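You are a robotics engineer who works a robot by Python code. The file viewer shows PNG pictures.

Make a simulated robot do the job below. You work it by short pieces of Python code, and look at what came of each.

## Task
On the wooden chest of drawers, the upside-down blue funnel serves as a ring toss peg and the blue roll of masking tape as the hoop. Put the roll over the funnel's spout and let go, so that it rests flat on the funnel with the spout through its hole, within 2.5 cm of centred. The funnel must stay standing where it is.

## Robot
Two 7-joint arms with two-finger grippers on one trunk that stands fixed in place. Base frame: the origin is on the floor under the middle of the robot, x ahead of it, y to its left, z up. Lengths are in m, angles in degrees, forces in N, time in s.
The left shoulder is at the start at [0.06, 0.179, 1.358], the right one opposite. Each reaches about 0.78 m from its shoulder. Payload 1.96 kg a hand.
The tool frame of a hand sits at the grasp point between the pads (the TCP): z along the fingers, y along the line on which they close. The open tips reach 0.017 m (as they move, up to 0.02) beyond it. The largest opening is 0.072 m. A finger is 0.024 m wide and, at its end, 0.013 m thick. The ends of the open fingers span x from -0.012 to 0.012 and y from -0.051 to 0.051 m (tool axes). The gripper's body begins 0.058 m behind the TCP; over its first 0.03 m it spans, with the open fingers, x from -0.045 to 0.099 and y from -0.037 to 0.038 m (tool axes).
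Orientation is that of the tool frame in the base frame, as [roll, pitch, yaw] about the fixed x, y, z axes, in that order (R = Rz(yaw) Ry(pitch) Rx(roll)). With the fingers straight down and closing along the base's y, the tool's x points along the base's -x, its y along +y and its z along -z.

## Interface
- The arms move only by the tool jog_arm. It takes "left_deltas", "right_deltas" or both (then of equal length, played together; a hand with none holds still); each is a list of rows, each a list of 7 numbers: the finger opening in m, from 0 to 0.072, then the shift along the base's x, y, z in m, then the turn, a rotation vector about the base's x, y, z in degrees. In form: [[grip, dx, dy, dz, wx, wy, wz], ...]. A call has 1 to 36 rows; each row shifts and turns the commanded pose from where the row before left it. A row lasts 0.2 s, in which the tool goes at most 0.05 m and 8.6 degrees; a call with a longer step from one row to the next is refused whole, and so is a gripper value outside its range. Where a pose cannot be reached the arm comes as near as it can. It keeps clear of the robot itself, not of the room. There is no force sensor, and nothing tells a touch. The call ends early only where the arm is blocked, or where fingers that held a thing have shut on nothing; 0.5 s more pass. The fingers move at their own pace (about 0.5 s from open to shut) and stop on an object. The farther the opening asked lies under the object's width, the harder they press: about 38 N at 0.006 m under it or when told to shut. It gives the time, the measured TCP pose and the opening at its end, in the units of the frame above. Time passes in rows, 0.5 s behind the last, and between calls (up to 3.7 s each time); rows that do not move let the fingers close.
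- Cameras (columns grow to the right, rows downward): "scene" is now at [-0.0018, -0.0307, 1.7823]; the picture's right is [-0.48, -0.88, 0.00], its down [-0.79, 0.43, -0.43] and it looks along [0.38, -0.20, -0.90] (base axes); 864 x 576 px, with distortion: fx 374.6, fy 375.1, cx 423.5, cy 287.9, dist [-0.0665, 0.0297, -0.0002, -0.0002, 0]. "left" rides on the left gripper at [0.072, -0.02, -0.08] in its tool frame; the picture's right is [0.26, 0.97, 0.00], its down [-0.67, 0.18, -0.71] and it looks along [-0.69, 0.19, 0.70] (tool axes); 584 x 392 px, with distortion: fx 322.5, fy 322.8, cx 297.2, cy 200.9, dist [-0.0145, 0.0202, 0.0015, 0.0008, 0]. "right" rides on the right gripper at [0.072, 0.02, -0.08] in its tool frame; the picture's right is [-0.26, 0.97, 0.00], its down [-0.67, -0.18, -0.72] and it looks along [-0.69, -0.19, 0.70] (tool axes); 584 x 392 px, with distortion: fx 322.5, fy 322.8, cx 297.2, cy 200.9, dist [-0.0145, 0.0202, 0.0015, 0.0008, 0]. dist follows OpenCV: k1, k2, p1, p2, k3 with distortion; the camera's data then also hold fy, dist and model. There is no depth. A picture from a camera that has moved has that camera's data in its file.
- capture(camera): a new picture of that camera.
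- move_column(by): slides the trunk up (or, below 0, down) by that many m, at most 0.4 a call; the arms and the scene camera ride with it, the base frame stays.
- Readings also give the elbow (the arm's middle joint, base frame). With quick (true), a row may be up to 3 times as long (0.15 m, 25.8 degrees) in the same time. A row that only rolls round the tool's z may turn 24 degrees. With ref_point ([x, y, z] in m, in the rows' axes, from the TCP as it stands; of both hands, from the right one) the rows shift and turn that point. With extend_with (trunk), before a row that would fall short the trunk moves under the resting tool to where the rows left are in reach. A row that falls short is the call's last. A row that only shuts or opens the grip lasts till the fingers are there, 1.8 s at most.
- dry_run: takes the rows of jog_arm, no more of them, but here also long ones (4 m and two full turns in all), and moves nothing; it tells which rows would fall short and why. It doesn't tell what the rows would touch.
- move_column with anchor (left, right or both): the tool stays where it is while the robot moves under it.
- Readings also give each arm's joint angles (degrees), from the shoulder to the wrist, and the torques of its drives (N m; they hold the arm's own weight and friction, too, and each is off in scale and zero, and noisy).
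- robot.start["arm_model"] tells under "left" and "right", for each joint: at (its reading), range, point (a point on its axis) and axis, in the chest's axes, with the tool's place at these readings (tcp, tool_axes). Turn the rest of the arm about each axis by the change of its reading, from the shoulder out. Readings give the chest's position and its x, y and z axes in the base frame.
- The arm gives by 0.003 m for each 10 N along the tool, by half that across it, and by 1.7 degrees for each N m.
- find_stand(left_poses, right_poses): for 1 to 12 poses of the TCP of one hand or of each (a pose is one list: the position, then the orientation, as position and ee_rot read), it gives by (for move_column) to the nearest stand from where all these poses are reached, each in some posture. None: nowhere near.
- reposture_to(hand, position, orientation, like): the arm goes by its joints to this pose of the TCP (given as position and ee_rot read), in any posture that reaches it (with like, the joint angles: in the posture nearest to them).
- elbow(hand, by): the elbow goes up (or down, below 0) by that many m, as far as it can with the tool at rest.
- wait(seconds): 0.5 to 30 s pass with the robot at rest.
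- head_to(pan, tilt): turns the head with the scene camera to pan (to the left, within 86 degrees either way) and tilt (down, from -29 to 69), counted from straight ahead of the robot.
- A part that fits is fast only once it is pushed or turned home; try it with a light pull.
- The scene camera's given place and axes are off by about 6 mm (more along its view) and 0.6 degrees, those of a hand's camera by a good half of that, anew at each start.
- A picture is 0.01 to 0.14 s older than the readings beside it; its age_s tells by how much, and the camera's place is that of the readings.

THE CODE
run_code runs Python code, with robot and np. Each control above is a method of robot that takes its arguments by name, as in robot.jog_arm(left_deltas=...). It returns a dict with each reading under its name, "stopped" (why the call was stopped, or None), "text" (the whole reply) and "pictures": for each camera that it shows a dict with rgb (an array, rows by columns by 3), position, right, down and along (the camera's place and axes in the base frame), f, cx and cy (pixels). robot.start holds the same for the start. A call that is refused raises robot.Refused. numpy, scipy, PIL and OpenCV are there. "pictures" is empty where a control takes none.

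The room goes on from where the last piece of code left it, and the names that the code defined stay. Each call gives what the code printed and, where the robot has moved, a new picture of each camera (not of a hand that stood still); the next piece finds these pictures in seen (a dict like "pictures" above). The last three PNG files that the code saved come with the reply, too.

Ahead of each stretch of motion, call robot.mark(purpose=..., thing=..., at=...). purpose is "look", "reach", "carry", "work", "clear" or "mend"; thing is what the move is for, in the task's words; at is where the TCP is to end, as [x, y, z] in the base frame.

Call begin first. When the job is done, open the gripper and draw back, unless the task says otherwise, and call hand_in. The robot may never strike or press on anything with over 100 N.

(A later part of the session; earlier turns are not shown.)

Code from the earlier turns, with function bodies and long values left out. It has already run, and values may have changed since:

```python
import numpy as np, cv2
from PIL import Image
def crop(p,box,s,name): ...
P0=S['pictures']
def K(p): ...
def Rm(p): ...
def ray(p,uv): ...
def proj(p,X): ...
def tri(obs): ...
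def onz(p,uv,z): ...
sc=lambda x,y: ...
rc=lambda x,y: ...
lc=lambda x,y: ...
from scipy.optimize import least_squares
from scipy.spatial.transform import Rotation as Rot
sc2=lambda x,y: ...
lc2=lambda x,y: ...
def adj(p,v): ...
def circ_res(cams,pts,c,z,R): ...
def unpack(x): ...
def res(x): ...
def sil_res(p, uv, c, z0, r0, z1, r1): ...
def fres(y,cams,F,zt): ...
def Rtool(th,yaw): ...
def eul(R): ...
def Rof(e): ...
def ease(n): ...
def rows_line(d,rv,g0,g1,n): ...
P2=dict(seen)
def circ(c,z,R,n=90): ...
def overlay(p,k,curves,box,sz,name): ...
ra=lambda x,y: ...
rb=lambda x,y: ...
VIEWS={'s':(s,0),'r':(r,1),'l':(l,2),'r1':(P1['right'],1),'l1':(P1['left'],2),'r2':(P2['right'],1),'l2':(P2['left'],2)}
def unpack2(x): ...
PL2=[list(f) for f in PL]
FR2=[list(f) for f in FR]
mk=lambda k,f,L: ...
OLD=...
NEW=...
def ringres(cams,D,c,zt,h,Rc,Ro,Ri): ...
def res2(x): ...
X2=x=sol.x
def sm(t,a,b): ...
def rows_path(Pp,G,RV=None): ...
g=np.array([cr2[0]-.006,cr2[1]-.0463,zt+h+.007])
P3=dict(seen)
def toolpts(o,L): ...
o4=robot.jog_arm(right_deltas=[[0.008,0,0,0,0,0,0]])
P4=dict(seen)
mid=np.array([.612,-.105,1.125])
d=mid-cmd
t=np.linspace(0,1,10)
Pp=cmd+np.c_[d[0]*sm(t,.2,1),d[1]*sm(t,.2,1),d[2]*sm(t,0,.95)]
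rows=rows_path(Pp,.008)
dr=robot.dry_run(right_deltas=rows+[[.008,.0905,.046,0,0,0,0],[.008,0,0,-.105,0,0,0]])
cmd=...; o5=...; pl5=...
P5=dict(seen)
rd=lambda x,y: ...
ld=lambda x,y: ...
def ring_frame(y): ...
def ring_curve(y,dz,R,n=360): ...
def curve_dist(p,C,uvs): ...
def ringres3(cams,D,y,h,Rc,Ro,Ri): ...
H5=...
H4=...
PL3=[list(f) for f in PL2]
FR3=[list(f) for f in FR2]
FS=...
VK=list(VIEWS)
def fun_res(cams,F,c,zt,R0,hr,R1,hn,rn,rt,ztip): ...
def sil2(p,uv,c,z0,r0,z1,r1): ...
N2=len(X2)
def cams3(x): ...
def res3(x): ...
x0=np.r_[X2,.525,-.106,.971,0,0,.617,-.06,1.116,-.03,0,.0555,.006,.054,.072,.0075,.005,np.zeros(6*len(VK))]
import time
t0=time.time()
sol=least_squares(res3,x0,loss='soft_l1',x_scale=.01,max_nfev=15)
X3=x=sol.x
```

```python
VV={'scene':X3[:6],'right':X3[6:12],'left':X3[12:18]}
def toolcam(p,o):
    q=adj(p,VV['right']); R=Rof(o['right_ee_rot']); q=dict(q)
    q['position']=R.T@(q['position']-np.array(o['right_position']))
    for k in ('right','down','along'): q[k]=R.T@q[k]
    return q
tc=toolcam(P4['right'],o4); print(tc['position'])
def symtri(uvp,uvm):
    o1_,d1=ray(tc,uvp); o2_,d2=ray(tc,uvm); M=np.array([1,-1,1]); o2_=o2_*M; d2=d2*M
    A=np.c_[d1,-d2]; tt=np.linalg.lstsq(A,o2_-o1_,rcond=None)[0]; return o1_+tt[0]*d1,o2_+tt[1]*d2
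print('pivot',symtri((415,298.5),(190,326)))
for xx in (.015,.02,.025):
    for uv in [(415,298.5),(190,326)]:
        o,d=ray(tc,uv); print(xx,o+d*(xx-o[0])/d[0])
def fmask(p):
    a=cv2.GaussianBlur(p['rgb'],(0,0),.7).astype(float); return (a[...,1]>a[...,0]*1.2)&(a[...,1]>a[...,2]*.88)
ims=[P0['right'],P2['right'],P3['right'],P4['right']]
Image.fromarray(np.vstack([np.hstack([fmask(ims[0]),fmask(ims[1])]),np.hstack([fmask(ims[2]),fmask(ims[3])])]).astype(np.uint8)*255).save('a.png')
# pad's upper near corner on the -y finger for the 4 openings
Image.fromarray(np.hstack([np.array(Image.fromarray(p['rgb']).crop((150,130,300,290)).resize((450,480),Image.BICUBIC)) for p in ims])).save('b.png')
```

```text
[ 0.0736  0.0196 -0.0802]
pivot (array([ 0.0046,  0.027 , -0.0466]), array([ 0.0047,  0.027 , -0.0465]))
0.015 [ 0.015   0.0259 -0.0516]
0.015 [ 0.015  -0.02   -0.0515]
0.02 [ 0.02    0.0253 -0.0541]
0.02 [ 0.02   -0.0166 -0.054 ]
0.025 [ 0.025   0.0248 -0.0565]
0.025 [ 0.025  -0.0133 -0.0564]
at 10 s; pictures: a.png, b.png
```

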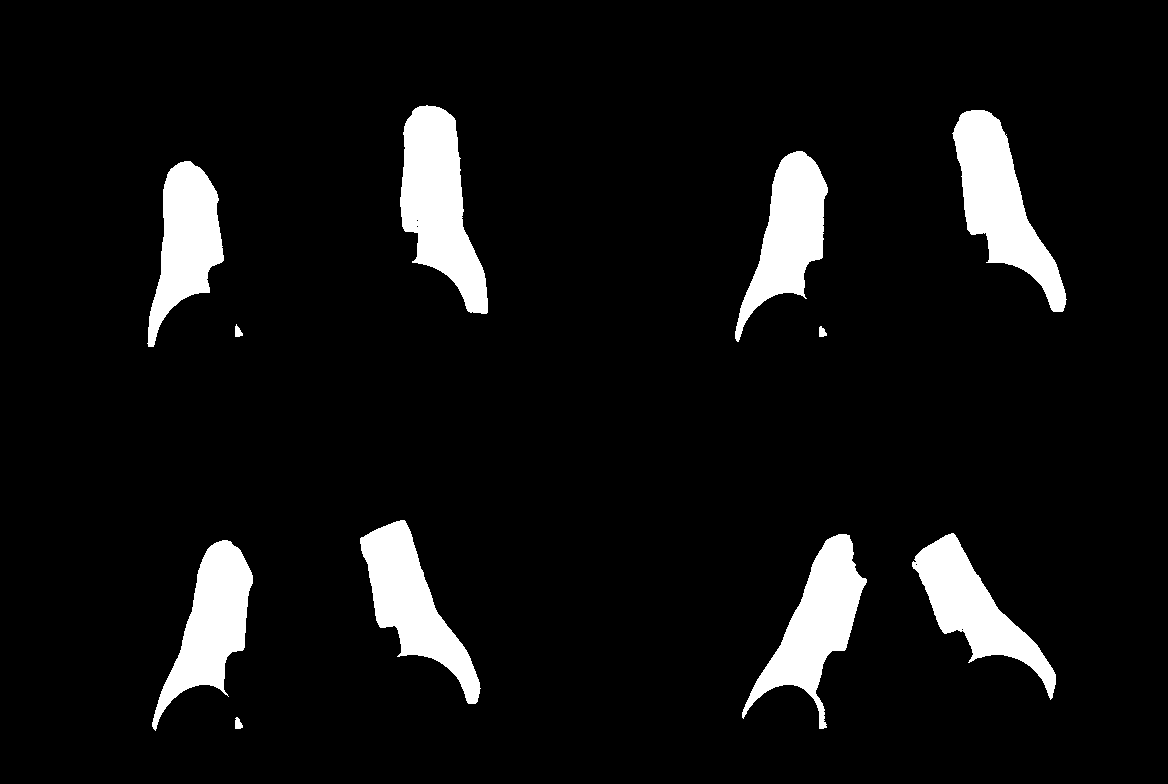

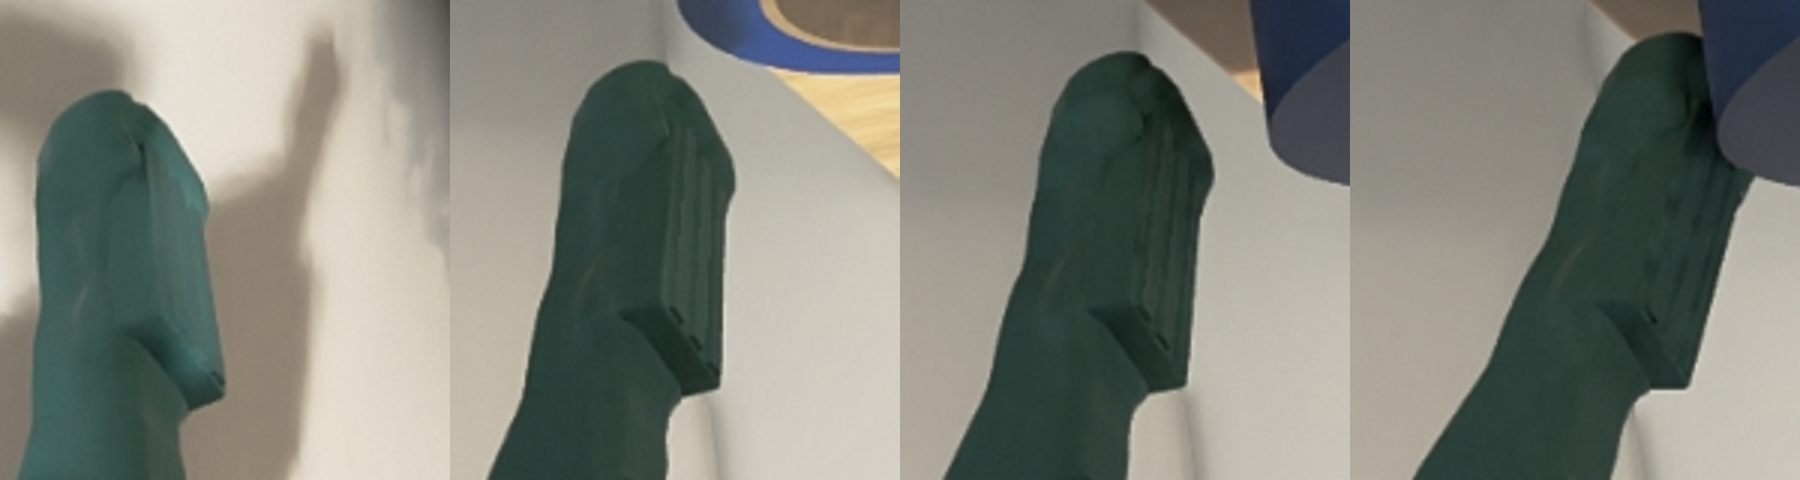

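```python
print('near',symtri((400.3,196.3),(203.5,235.5))); print('far',symtri((401.3,231.3),(224.5,261.8)))
ops=[.0719,.0498,.042,.0163]
far=[(150+a/3-.5,130+b/3-.5) for a,b in [(225,397),(720-450,387),(1186-900,385),(1689-1350,387)]]
xf=symtri((401.3,231.3),(224.5,261.8))[0][0]
for op,uv in zip(ops,far):
    o,d=ray(tc,uv); print(op,o+d*(xf-o[0])/d[0])
# outline of the outer finger's tip, closed, on planes x=const; and inner finger's at 0.05
for p,nm,sel in [(P5['right'],'outer',lambda u,v:(u<266)&(v<200)&(u>200)),(P2['right'],'inner50',lambda u,v:(u>360)&(v<160)),(P2['right'],'outer50',lambda u,v:(u<300)&(v<200)),(P0['right'],'inner72',lambda u,v:(u>360)&(v<150)),(P0['right'],'outer72',lambda u,v:(u<300)&(v<200))]:
    m=fmask(p).astype(np.uint8); cs,_=cv2.findContours(m,cv2.RETR_EXTERNAL,cv2.CHAIN_APPROX_NONE)
    U=np.vstack([c[:,0] for c in cs if len(c)>100]); U=U[sel(U[:,0],U[:,1])]
    for xx in (.004,.008,.012):
        X=np.array([(lambda o,d:o+d*(xx-o[0])/d[0])(*ray(tc,u)) for u in U])
        dep=X[:,2]*.809+xx*.588; sup=.808*np.abs(X[:,1])+.589*dep; i=np.argmax(sup)
        print(nm,xx,'zmax',X[:,2].max().round(4),'|y|',np.abs(X[:,1]).min().round(4),np.abs(X[:,1]).max().round(4),'support',sup[i].round(4),X[i])
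```

```text
near (array([ 0.0041,  0.0306, -0.0158]), array([ 0.0035,  0.0306, -0.0165]))
far (array([-0.0111,  0.0301, -0.0164]), array([-0.0114,  0.0301, -0.0168]))
0.0719 [-0.0111 -0.0299 -0.0171]
0.0498 [-0.0111 -0.0244 -0.0167]
0.042 [-0.0111 -0.0224 -0.0168]
0.0163 [-0.0111 -0.0158 -0.0182]
outer 0.004 zmax 0.0285 |y| 0.0125 0.0273 support 0.0322 [ 0.004  -0.0227  0.0262]
outer 0.008 zmax 0.0223 |y| 0.0106 0.0246 support 0.0287 [ 0.008  -0.0203  0.0201]
outer 0.012 zmax 0.016 |y| 0.0088 0.0219 support 0.0252 [ 0.012  -0.0178  0.014 ]
inner50 0.004 zmax 0.0291 |y| 0.0261 0.0433 support 0.0467 [0.004  0.0408 0.0259]
inner50 0.008 zmax 0.0229 |y| 0.0257 0.042 support 0.0442 [0.008  0.0395 0.0198]
inner50 0.012 zmax 0.0166 |y| 0.0253 0.0406 support 0.0417 [0.012  0.0383 0.0137]
outer50 0.004 zmax 0.0292 |y| 0.0189 0.0434 support 0.0478 [ 0.004  -0.0426  0.0252]
outer50 0.008 zmax 0.0229 |y| 0.0167 0.0397 support 0.0434 [ 0.008  -0.039   0.0192]
outer50 0.012 zmax 0.0166 |y| 0.0145 0.0361 support 0.0391 [ 0.012  -0.0355  0.0131]
inner72 0.004 zmax 0.0268 |y| 0.0362 0.0549 support 0.055 [0.004  0.0526 0.0233]
inner72 0.008 zmax 0.0206 |y| 0.0353 0.0529 support 0.052 [0.008  0.0507 0.0173]
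inner72 0.012 zmax 0.0145 |y| 0.0343 0.0509 support 0.049 [0.012  0.0488 0.0114]
outer72 0.004 zmax 0.0267 |y| 0.0281 0.0551 support 0.0567 [ 0.004  -0.0543  0.0238]
outer72 0.008 zmax 0.0206 |y| 0.0254 0.0508 support 0.0518 [ 0.008  -0.0501  0.0179]
outer72 0.012 zmax 0.0144 |y| 0.0226 0.0465 support 0.0469 [ 0.012  -0.0458  0.0119]
at 10 s; pictures: none, as the robot has not moved
```

```python
p0=np.array(o5['right_position']); tgt=np.array([.7043,-.061,1.036]); d=tgt-p0
t=np.linspace(0,1,14)
Pp=p0+np.c_[d[0]*sm(t,0,.54),d[1]*sm(t,0,.54),d[2]*sm(t,.38,1)]
RV=np.outer(sm(t,0,.54),[1.3,.6,0])
o6=robot.jog_arm(right_deltas=rows_path(Pp,.008,RV)); print(o6['text'])
P6={k:robot.capture(camera=k)['pictures'][k] for k in ['scene','right','left']}
crop(P6['right'],(240,0,584,330),4,'a.png')
crop(P6['left'],(0,160,160,320),6,'b.png')
crop(P6['scene'],(230,120,340,230),8,'c.png')
```

```text
time: 13.0
left_position: [0.3746, 0.1521, 1.1875]
left_ee_rot: [180.0, -0.2, 179.9]
left_opening: 0.072
left_joint angles: [-4.0, 0.2, 1.0, 124.7, 0.0, 55.1, 5.1]
left_joint torques: [0.23, -6.05, -0.02, -5.3, 0.05, 0.02, -0.01]
left_elbow: [0.0947, 0.1766, 1.5274]
right_position: [0.7046, -0.0601, 1.0362]
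right_ee_rot: [178.6, 35.3, 179.3]
right_opening: 0.0162
right_joint angles: [-12.8, 67.3, -1.4, 55.2, -12.9, 23.0, 23.2]
right_joint torques: [-0.56, -26.22, 0.04, -5.9, -0.08, -0.38, 0.0]
right_elbow: [0.3169, -0.1215, 1.3304]
right joints allow a turn about the tool's z of: [180.0, -220.0]
trunk travel left (down, up): [-0.803, 0.187]
chest position: [0.0033, -0.0003, 1.2568]
chest axes: [[1.0, 0.0, -0.0023], [0.0, 1.0, -0.0003], [0.0023, 0.0003, 1.0]]
head pan, tilt: [-28.5, 64.6]
at 13 s; pictures: scene, right, a.png, b.png, c.png
```

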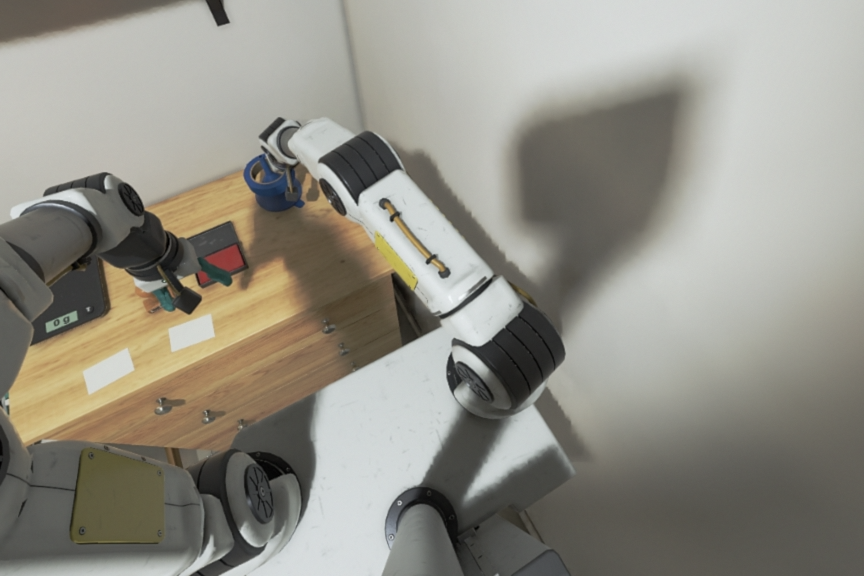

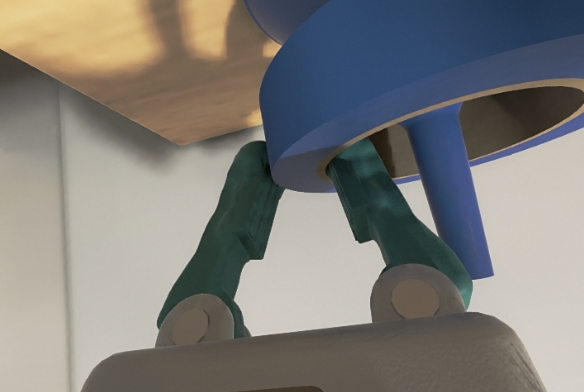

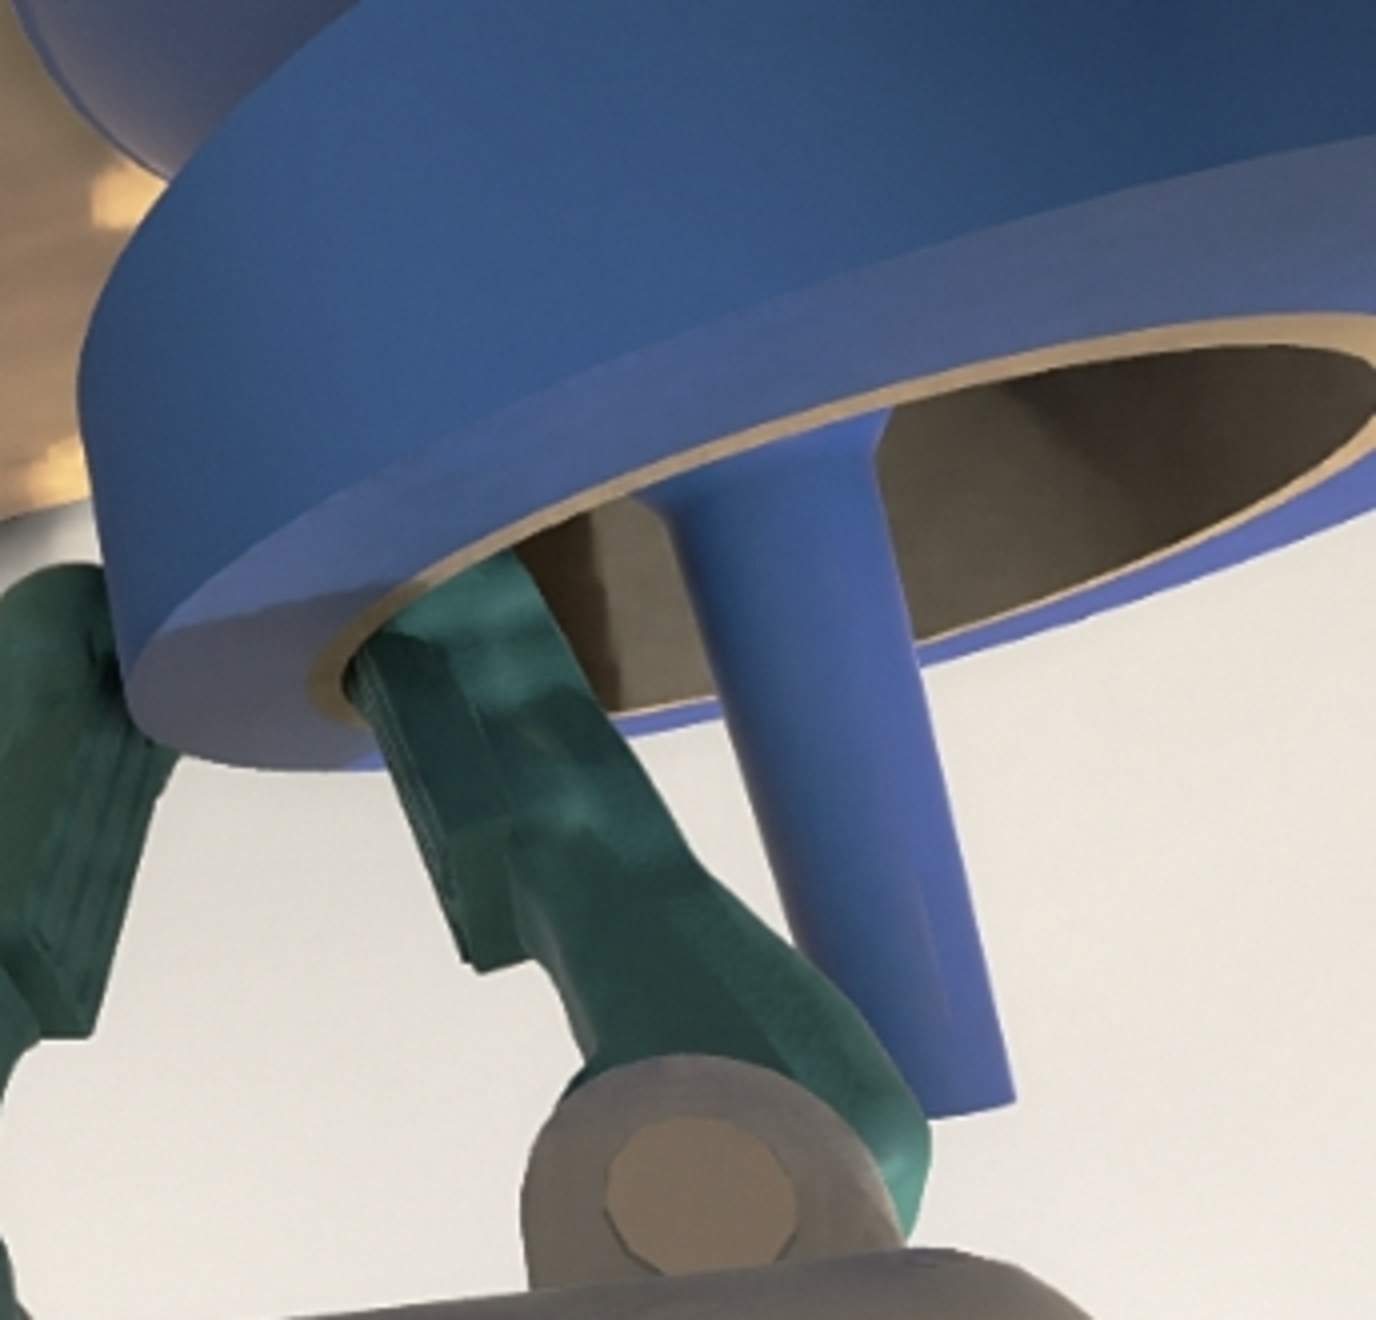

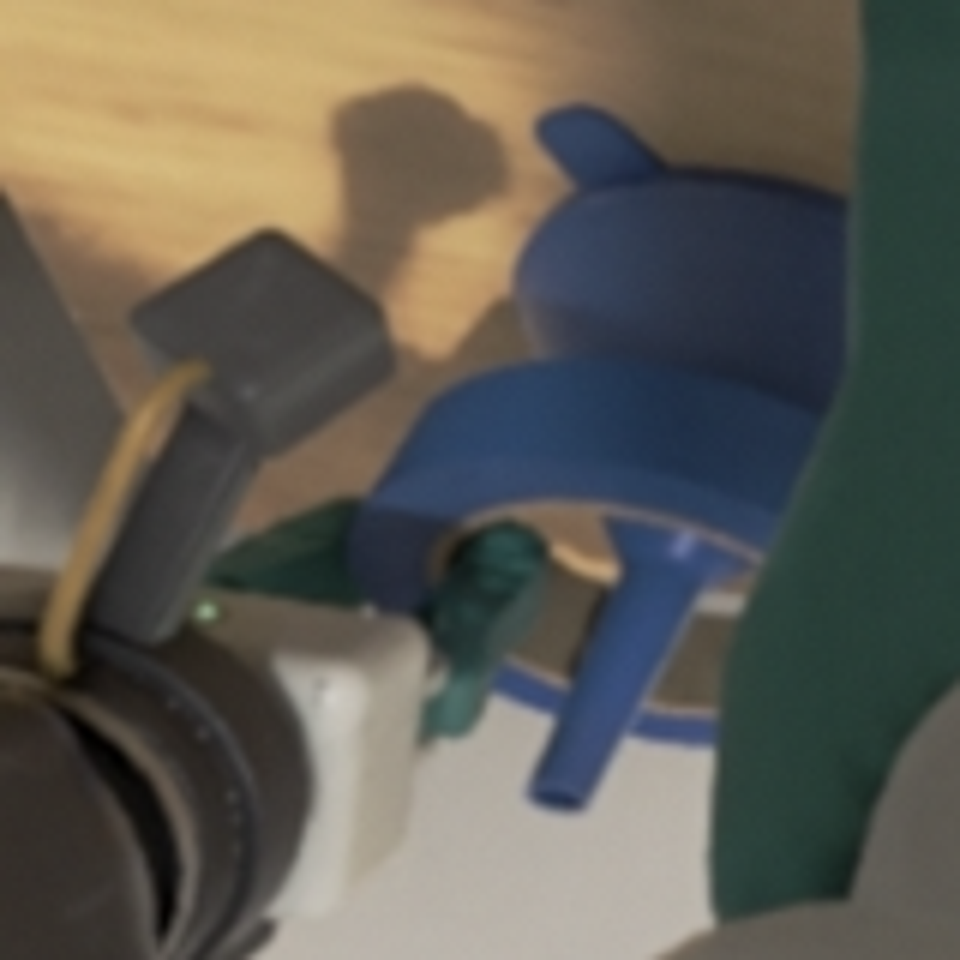

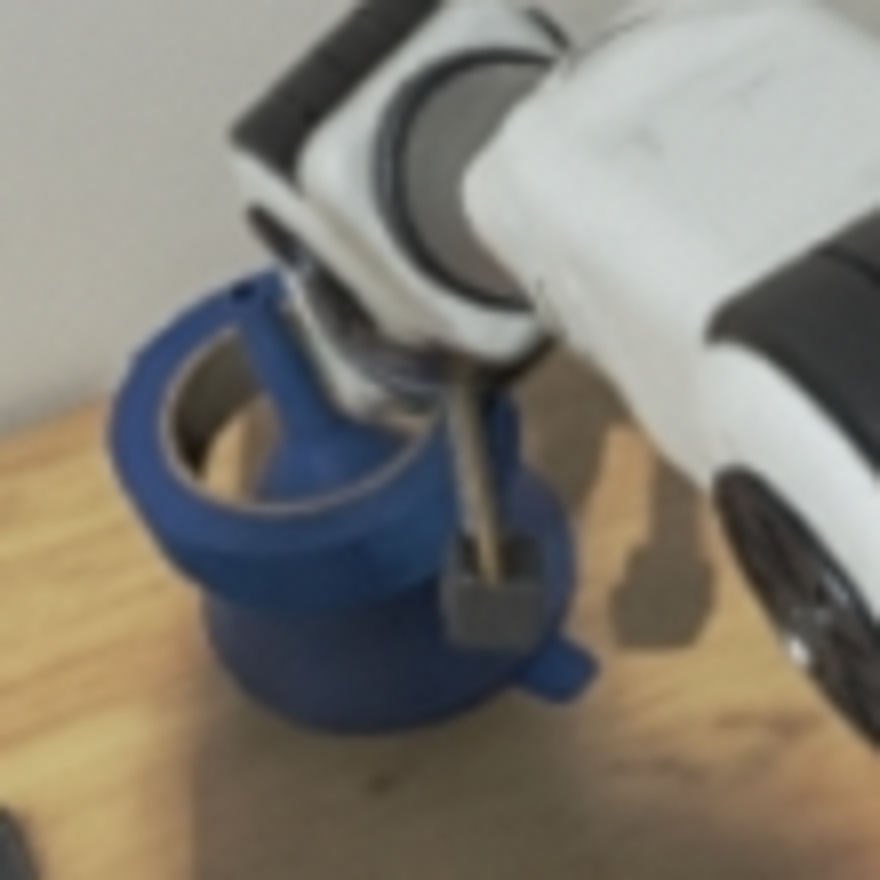

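```python
sd_=lambda x,y:(230+x/8-.5,120+y/8-.5)
zt=X3[18]; RP=X3[21:25]; FP=X3[N2+10:N2+16]; tip=X3[47:50]
H6={'core':mk('r',rd,[(306,685),(330,720),(400,587),(600,480),(800,411),(1000,352),(1300,311),(1370,453),(1200,543),(1000,621),(700,704)])+mk('l',ld,[(580,500),(500,508),(680,517),(750,547),(690,717),(530,678)])+mk('s',sd_,[(161,420),(280,515),(195,492),(380,480),(190,358)]),
'out':mk('r',rd,[(128,700),(200,760),(330,771),(700,723),(950,661),(1200,581),(1370,509),(300,513),(900,252),(1200,167)])+mk('l',ld,[(690,744),(520,703)])+mk('s',sd_,[(108,430),(160,328)]),
'in':mk('r',rd,[(1250,344),(1050,369),(1340,447),(1200,531),(450,582),(750,445)]),
'obot':mk('r',rd,[(78,380),(105,283),(170,183),(260,83),(355,4)])+mk('l',ld,[(600,356),(480,374),(750,385)])}
F6=mk('r',rd,[(640,501),(690,598),(725,718),(770,868),(788,930),(883,425),(898,560),(930,712),(970,898),(1010,1080),(10,3),(42,67),(90,123),(150,172)])+mk('l',ld,[(514,285),(550,738),(610,764),(740,171),(820,192)])+mk('s',sd_,[(360,736),(270,712),(212,645),(460,713),(577,570)])
def res6(y):
    cams={'r':adj(adj(P6['right'],VV['right']),y[7:13]),'l':adj(adj(P6['left'],VV['left']),y[13:19]),'s':adj(adj(P6['scene'],VV['scene']),y[19:25])}
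    fp=FP+y[25:31]; T=np.r_[y[5:7],tip[2]]
    o=list(ringres3(cams,H6,y[:5],*RP))+list(fun_res(cams,F6,y[5:7],zt,*fp,tip[2]))
    o+=list((proj(cams['l'],T)[0]-ld(558,797))/.5)+list((proj(cams['s'],T)[0]-sd_(244,291))/.5)
    o+=list(np.array(curve_dist(cams['r'],circ(T,T[2],fp[5]),[rd(1015,1102),rd(960,1114)]))/.6)
    o+=list(y[7:13]/np.array([.001]*3+[.002]*3))+list(y[13:19]/np.array([.001]*3+[.003]*3))+list(y[19:25]/np.array([.002]*3+[.003]*3))+list((y[5:7]-tip[:2])/.002)+list(y[25:31]/np.array([.0004,.001,.001,.001,.0003,.0003]))
    return np.array(o)
so=least_squares(res6,np.r_[.709,-.012,1.032,0,0,tip[:2],np.zeros(24)],loss='soft_l1',x_scale=.01,max_nfev=40); y6=so.x
print('roll',y6[:3],np.degrees(y6[3:5]),'funnel',y6[5:7],'offset',y6[:2]-y6[5:7]); print(y6[7:].reshape(-1,6)); print(np.round(so.fun,1))
```

```text
roll [ 0.7086 -0.012   1.0322] [-0.1646  0.1667] funnel [ 0.7087 -0.0118] offset [-0.0001 -0.0002]
[[-0.0007  0.0001  0.0003 -0.0014  0.      0.0005]
 [ 0.0003  0.0002 -0.0001  0.0004  0.0013 -0.0002]
 [-0.0002  0.0001  0.     -0.0002 -0.0004 -0.0002]
 [ 0.0008 -0.001   0.      0.0005  0.0002  0.0002]]
[-0.5  0.1 -0.7  0.1 -0.5 -1.4  0.3 -0.3  1.1 -0.9  0.6 -1.   1.  -0.2 -0.1 -0.2 -0.4  0.5 -0.5 -0.   0.   0.3  0.7  0.4  0.3 -0.1  0.6  0.5 -0.1 -1.   0.9
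 -0.4  0.3  0.1  0.1 -0.3  0.1  0.3  0.3  0.3  1.4 -1.1 -1.  -0.2 -1.   0.2 -0.2  0.2 -0.6  0.  -0.2 -1.  -0.2  0.4  0.8  0.4  0.7  0.2 -0.1 -0.3  2.2  1.7
 -0.3 -0.7 -0.  -0.3 -0.2 -1.  -2.   0.1  0.1  0.4 -0.3  0.2  0.  -0.1  0.2  0.5  0.3 -0.8 -0.7  0.1  0.3 -0.7  0.   0.3  0.3  0.2 -0.1  0.1  0.4 -0.1 -0.1
  0.1  0.  -0.1 -0.1 -0.1 -0.2  0.6  2.  -1.   0.   0.5  0.5  0.7]
at 13 s; pictures: none, as the robot has not moved
```

```python
o7=robot.jog_arm(right_deltas=rows_line([0,0,-.0157],[0,0,0],.008,.008,3)); print(o7['right_position'],o7['right_opening'],o7['stopped'])
P7={k:robot.capture(camera=k)['pictures'][k] for k in ['right','left']}
if not o7['stopped'] and np.linalg.norm(np.array(o7['right_position'])-[.7046,-.0601,1.0205])<.0025:
    robot.mark(purpose='clear',thing='blue roll of masking tape',at=[.60,-.11,1.14])
    o8=robot.jog_arm(right_deltas=[[.023,0,0,0,0,0,0]]); print(o8['text'])
    P8={k:robot.capture(camera=k)['pictures'][k] for k in ['scene','right','left']}
    crop(P8['left'],(0,160,160,320),6,'b.png'); crop(P8['scene'],(230,120,340,230),8,'c.png')
Image.fromarray(P7['right']['rgb']).save('a.png')
```

```text
[0.7051, -0.0608, 1.0196] 0.0162 None
time: 14.9
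left_position: [0.3746, 0.1521, 1.1875]
left_ee_rot: [180.0, -0.2, 179.9]
left_opening: 0.072
left_joint angles: [-4.0, 0.2, 1.0, 124.7, 0.0, 55.1, 5.1]
left_joint torques: [0.23, -5.71, 0.21, -5.42, 0.06, 0.03, 0.02]
left_elbow: [0.0947, 0.1766, 1.5274]
right_position: [0.7068, -0.0612, 1.0205]
right_ee_rot: [178.6, 35.3, 179.3]
right_opening: 0.023
right_joint angles: [-12.9, 70.1, -1.6, 52.9, -12.8, 22.5, 23.4]
right_joint torques: [-0.58, -24.53, 0.16, -5.76, -0.12, -0.37, 0.03]
right_elbow: [0.3176, -0.1194, 1.3132]
right joints allow a turn about the tool's z of: [180.0, -220.0]
trunk travel left (down, up): [-0.803, 0.187]
chest position: [0.0031, -0.0002, 1.2568]
chest axes: [[1.0, 0.0, -0.0022], [0.0, 1.0, -0.0003], [0.0022, 0.0003, 1.0]]
head pan, tilt: [-28.5, 64.6]
at 15 s; pictures: scene, right, b.png, c.png, a.png
```

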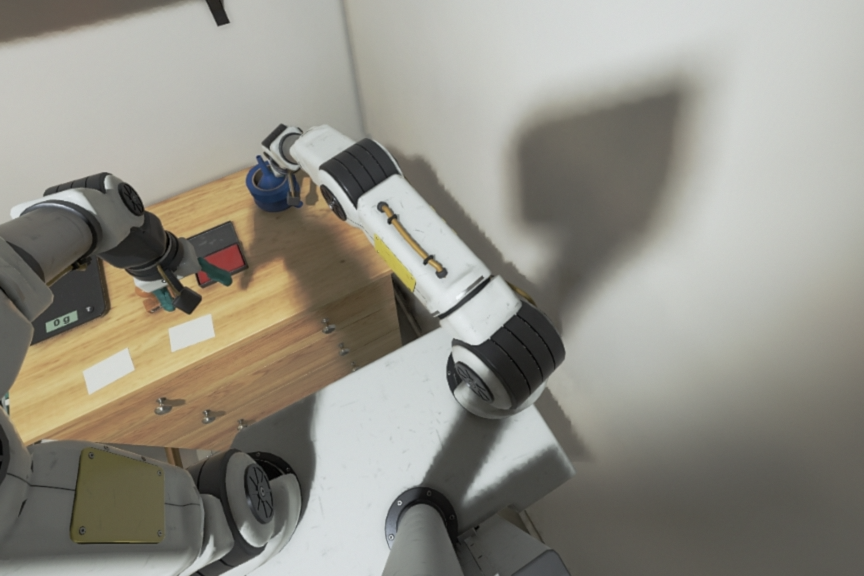

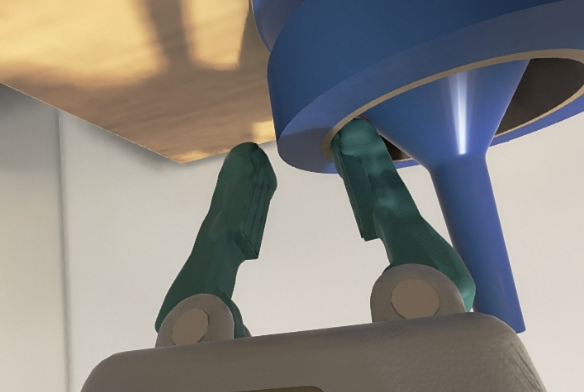

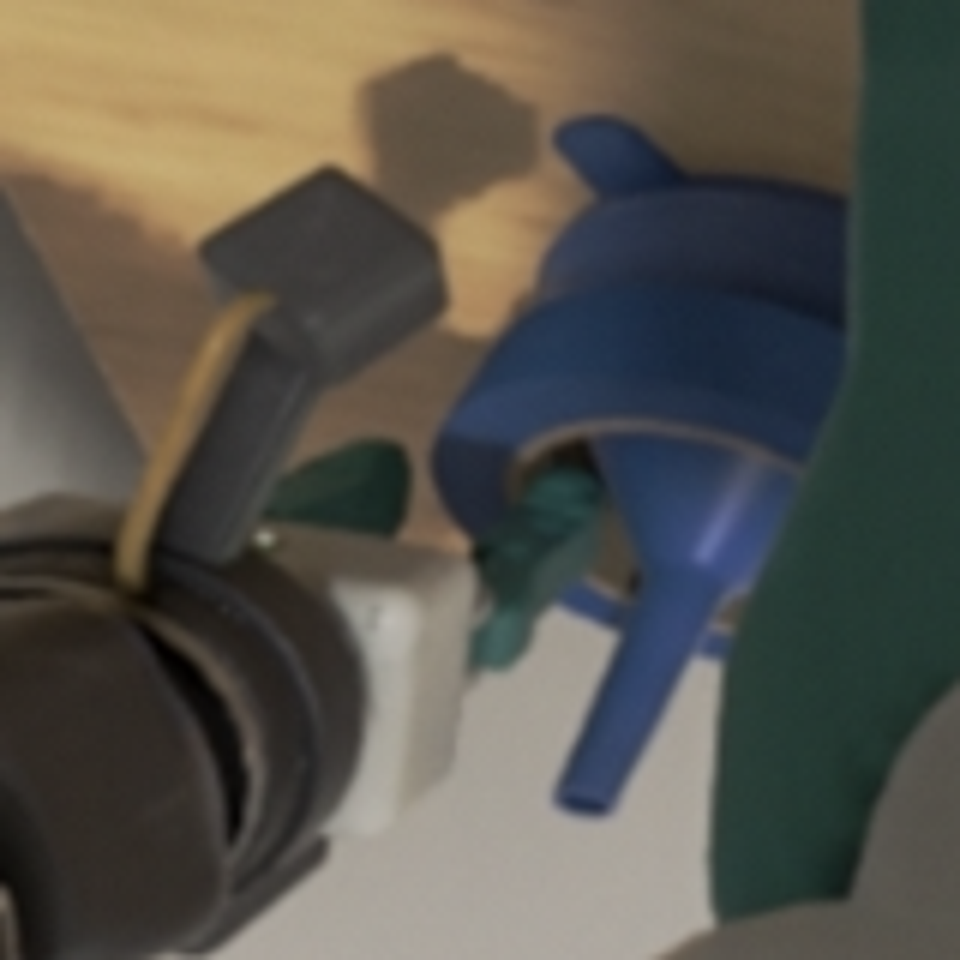

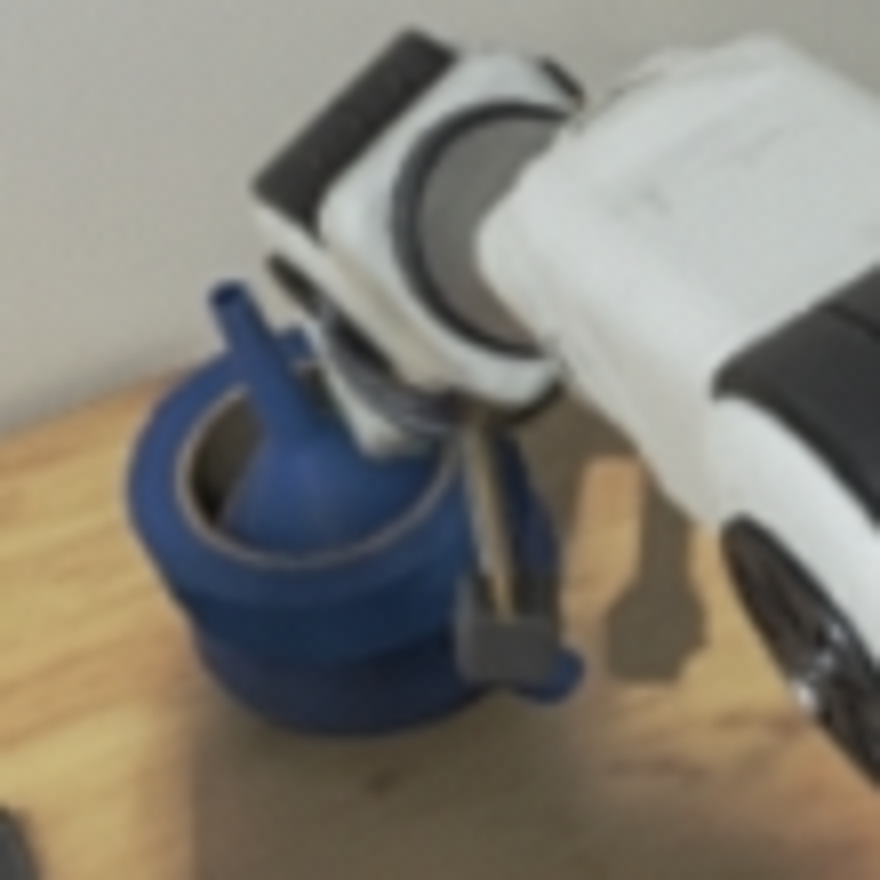

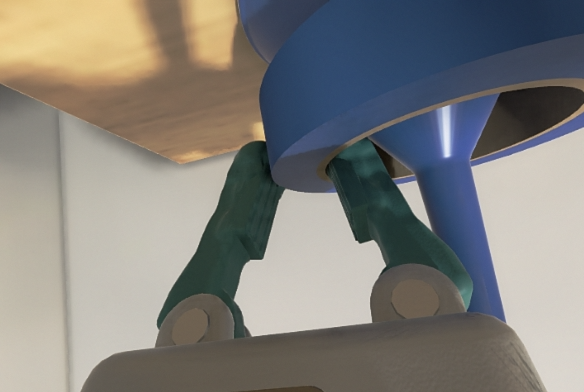

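```python
crop(P8['right'],(240,0,584,345),4,'a.png')
crop(P7['left'],(0,160,160,320),6,'b.png')
crop(P7['right'],(220,0,584,345),3,'c.png')
```

```text
at 15 s; pictures: a.png, b.png, c.png
```

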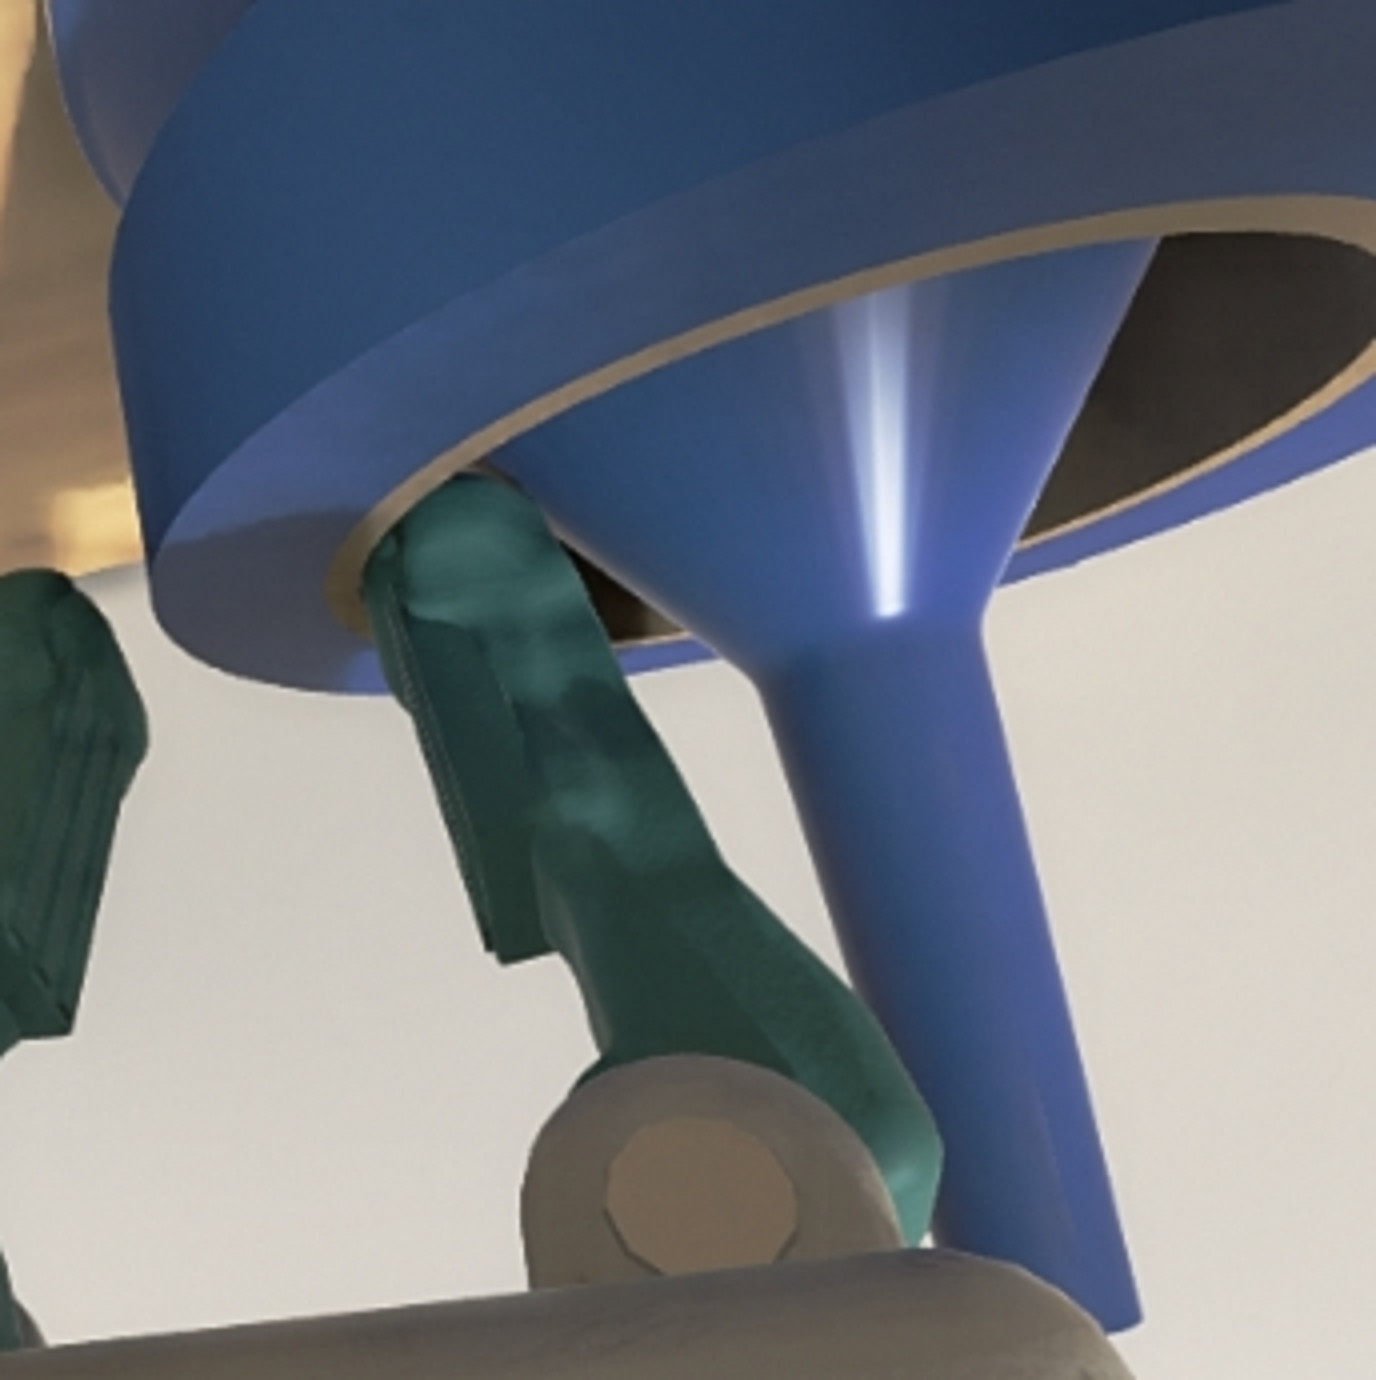

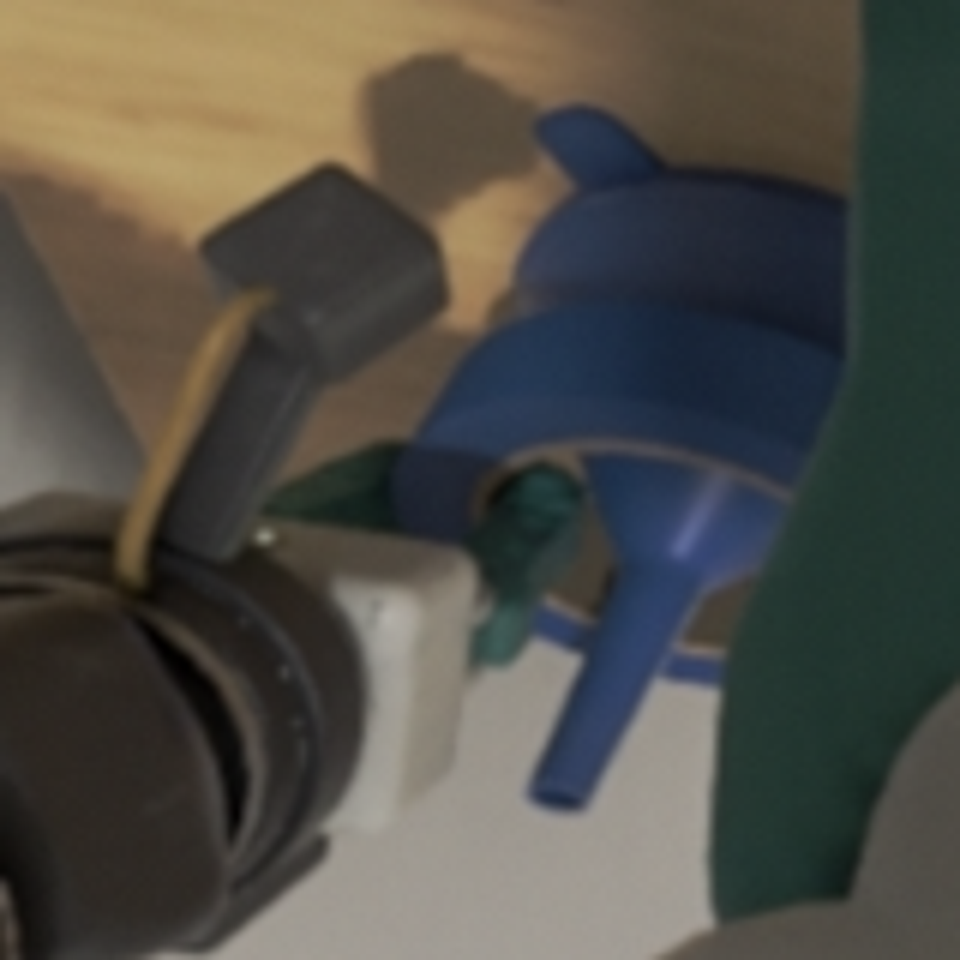

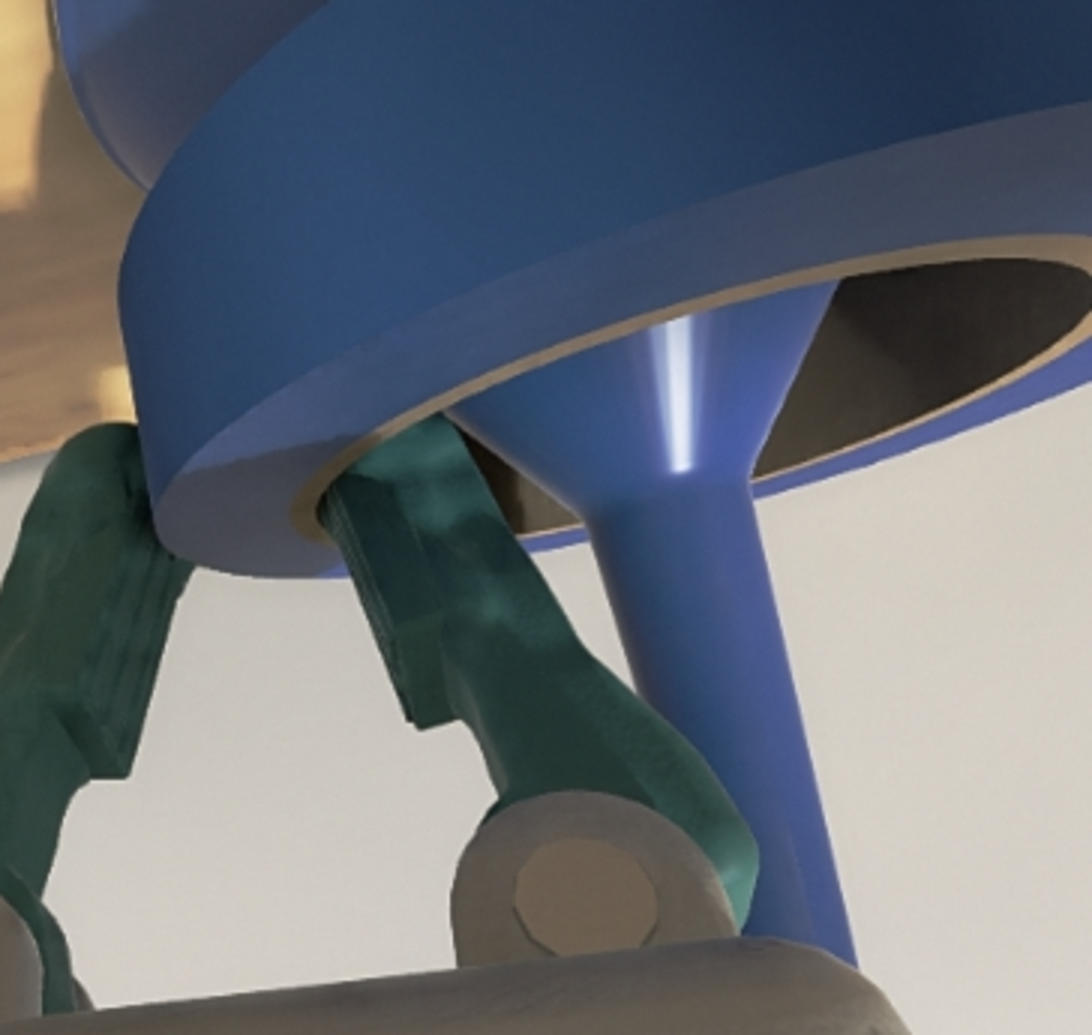

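```python
def fit_final(P,H,F,tips,rim,prior=None):
    pr=y6[7:31].copy() if prior is None else prior
    def rs(y):
        cams={'r':adj(adj(P['right'],VV['right']),y[7:13]),'l':adj(adj(P['left'],VV['left']),y[13:19]),'s':adj(adj(P['scene'],VV['scene']),y[19:25])}
        fp=FP+y[25:31]; T=np.r_[y[5:7],tip[2]]
        o=list(ringres3(cams,H,y[:5],*RP))+list(fun_res(cams,F,y[5:7],zt,*fp,tip[2]))
        for k,uv in tips: o+=list((proj(cams[k],T)[0]-uv)/.5)
        if rim: o+=list(np.array(curve_dist(cams['r'],circ(T,T[2],fp[5]),rim))/.6)
        o+=list((y[7:31]-pr)/np.array([.001]*3+[.002]*3+[.0003]*3+[.001]*3+[.001]*3+[.001]*3+[.0003]*6))
        return np.array(o)
    so=least_squares(rs,np.r_[.709,-.008,1.008,0,0,.709,-.007,pr],loss='soft_l1',x_scale=.01,max_nfev=40); y=so.x
    print('roll top centre',y[:3],'tilt deg',np.degrees(y[3:5]),'funnel',y[5:7],'shift',y[5:7]-y6[5:7],'off centre',y[:2]-y[5:7],'rms',np.std(so.fun)); return y
H8={'core':mk('r',rd,[(327,590),(350,628),(400,480),(600,362),(800,289),(1000,232),(1290,194),(1370,379),(1200,489),(1040,549),(660,643)])+mk('l',ld,[(640,418),(560,427),(760,451)])+mk('s',sd_,[(177,470),(295,568),(210,543),(400,528)]),
'out':mk('r',rd,[(152,600),(230,671),(360,695),(680,665),(1200,515),(1370,447),(300,397),(600,221),(1200,22)])+mk('s',sd_,[(127,485)]),
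'in':mk('r',rd,[(1240,231),(1050,254),(1340,371),(1200,478),(750,328)]),
'obot':mk('r',rd,[(108,290),(135,180),(190,92),(275,5)])}
F8=mk('r',rd,[(600,562),(700,637),(790,770),(845,965),(1130,298),(1060,443),(1000,577),(1010,762),(1070,1022),(1130,1280),(48,20),(72,120),(105,187)])
y8=fit_final(P8,H8,F8,[('l',ld(584,803)),('s',sd_(228,292))],[rd(1141,1322)])
```

```text
roll top centre [ 0.7119 -0.009   1.0082] tilt deg [1.6321 0.4385] funnel [ 0.7097 -0.0079] shift [0.001  0.0039] off centre [ 0.0022 -0.0011] rms 1.2070164639945322
at 15 s; pictures: none, as the robot has not moved
```

```python
p0=np.array([.7055,-.0608,1.0203]); end=np.array([.57,-.105,1.09]); d=end-p0
t=np.linspace(0,1,11)
Pp=p0+np.c_[d[0]*sm(t,.3,1),d[1]*sm(t,.3,1),d[2]*sm(t,0,.75)]
G=.023+(.072-.023)*sm(t[1:],.55,.9)
robot.mark(purpose='clear',thing='blue roll of masking tape',at=[float(a) for a in end])
o9=robot.jog_arm(right_deltas=rows_path(Pp,np.minimum(G,.072))); print(o9['text'])
P9={k:robot.capture(camera=k)['pictures'][k] for k in ['scene','right','left']}
crop(P9['right'],(340,0,584,230),5,'a.png'); crop(P9['left'],(0,160,160,320),6,'b.png'); crop(P9['scene'],(230,120,340,230),8,'c.png')
```

```text
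time: 17.3
left_position: [0.3746, 0.1519, 1.1875]
left_ee_rot: [180.0, -0.2, 179.9]
left_opening: 0.072
left_joint angles: [-4.0, 0.4, 1.0, 124.5, 0.0, 55.1, 5.0]
left_joint torques: [0.15, -6.09, 0.06, -5.2, 0.04, -0.03, 0.01]
left_elbow: [0.0977, 0.1765, 1.5277]
right_position: [0.5698, -0.1053, 1.0898]
right_ee_rot: [178.5, 35.5, 179.3]
right_opening: 0.072
right_joint angles: [-16.7, 34.0, -8.0, 106.7, -13.9, 4.4, 25.2]
right_joint torques: [-0.22, -17.11, -0.35, -4.75, -0.03, -0.32, -0.01]
right_elbow: [0.2341, -0.1314, 1.4607]
right joints allow a turn about the tool's z of: [230.0, -250.0]
trunk travel left (down, up): [-0.803, 0.187]
chest position: [0.0024, -0.0005, 1.2568]
chest axes: [[1.0, 0.0, -0.0016], [0.0, 1.0, -0.0001], [0.0016, 0.0001, 1.0]]
head pan, tilt: [-28.5, 64.6]
at 17 s; pictures: scene, right, a.png, b.png, c.png
```

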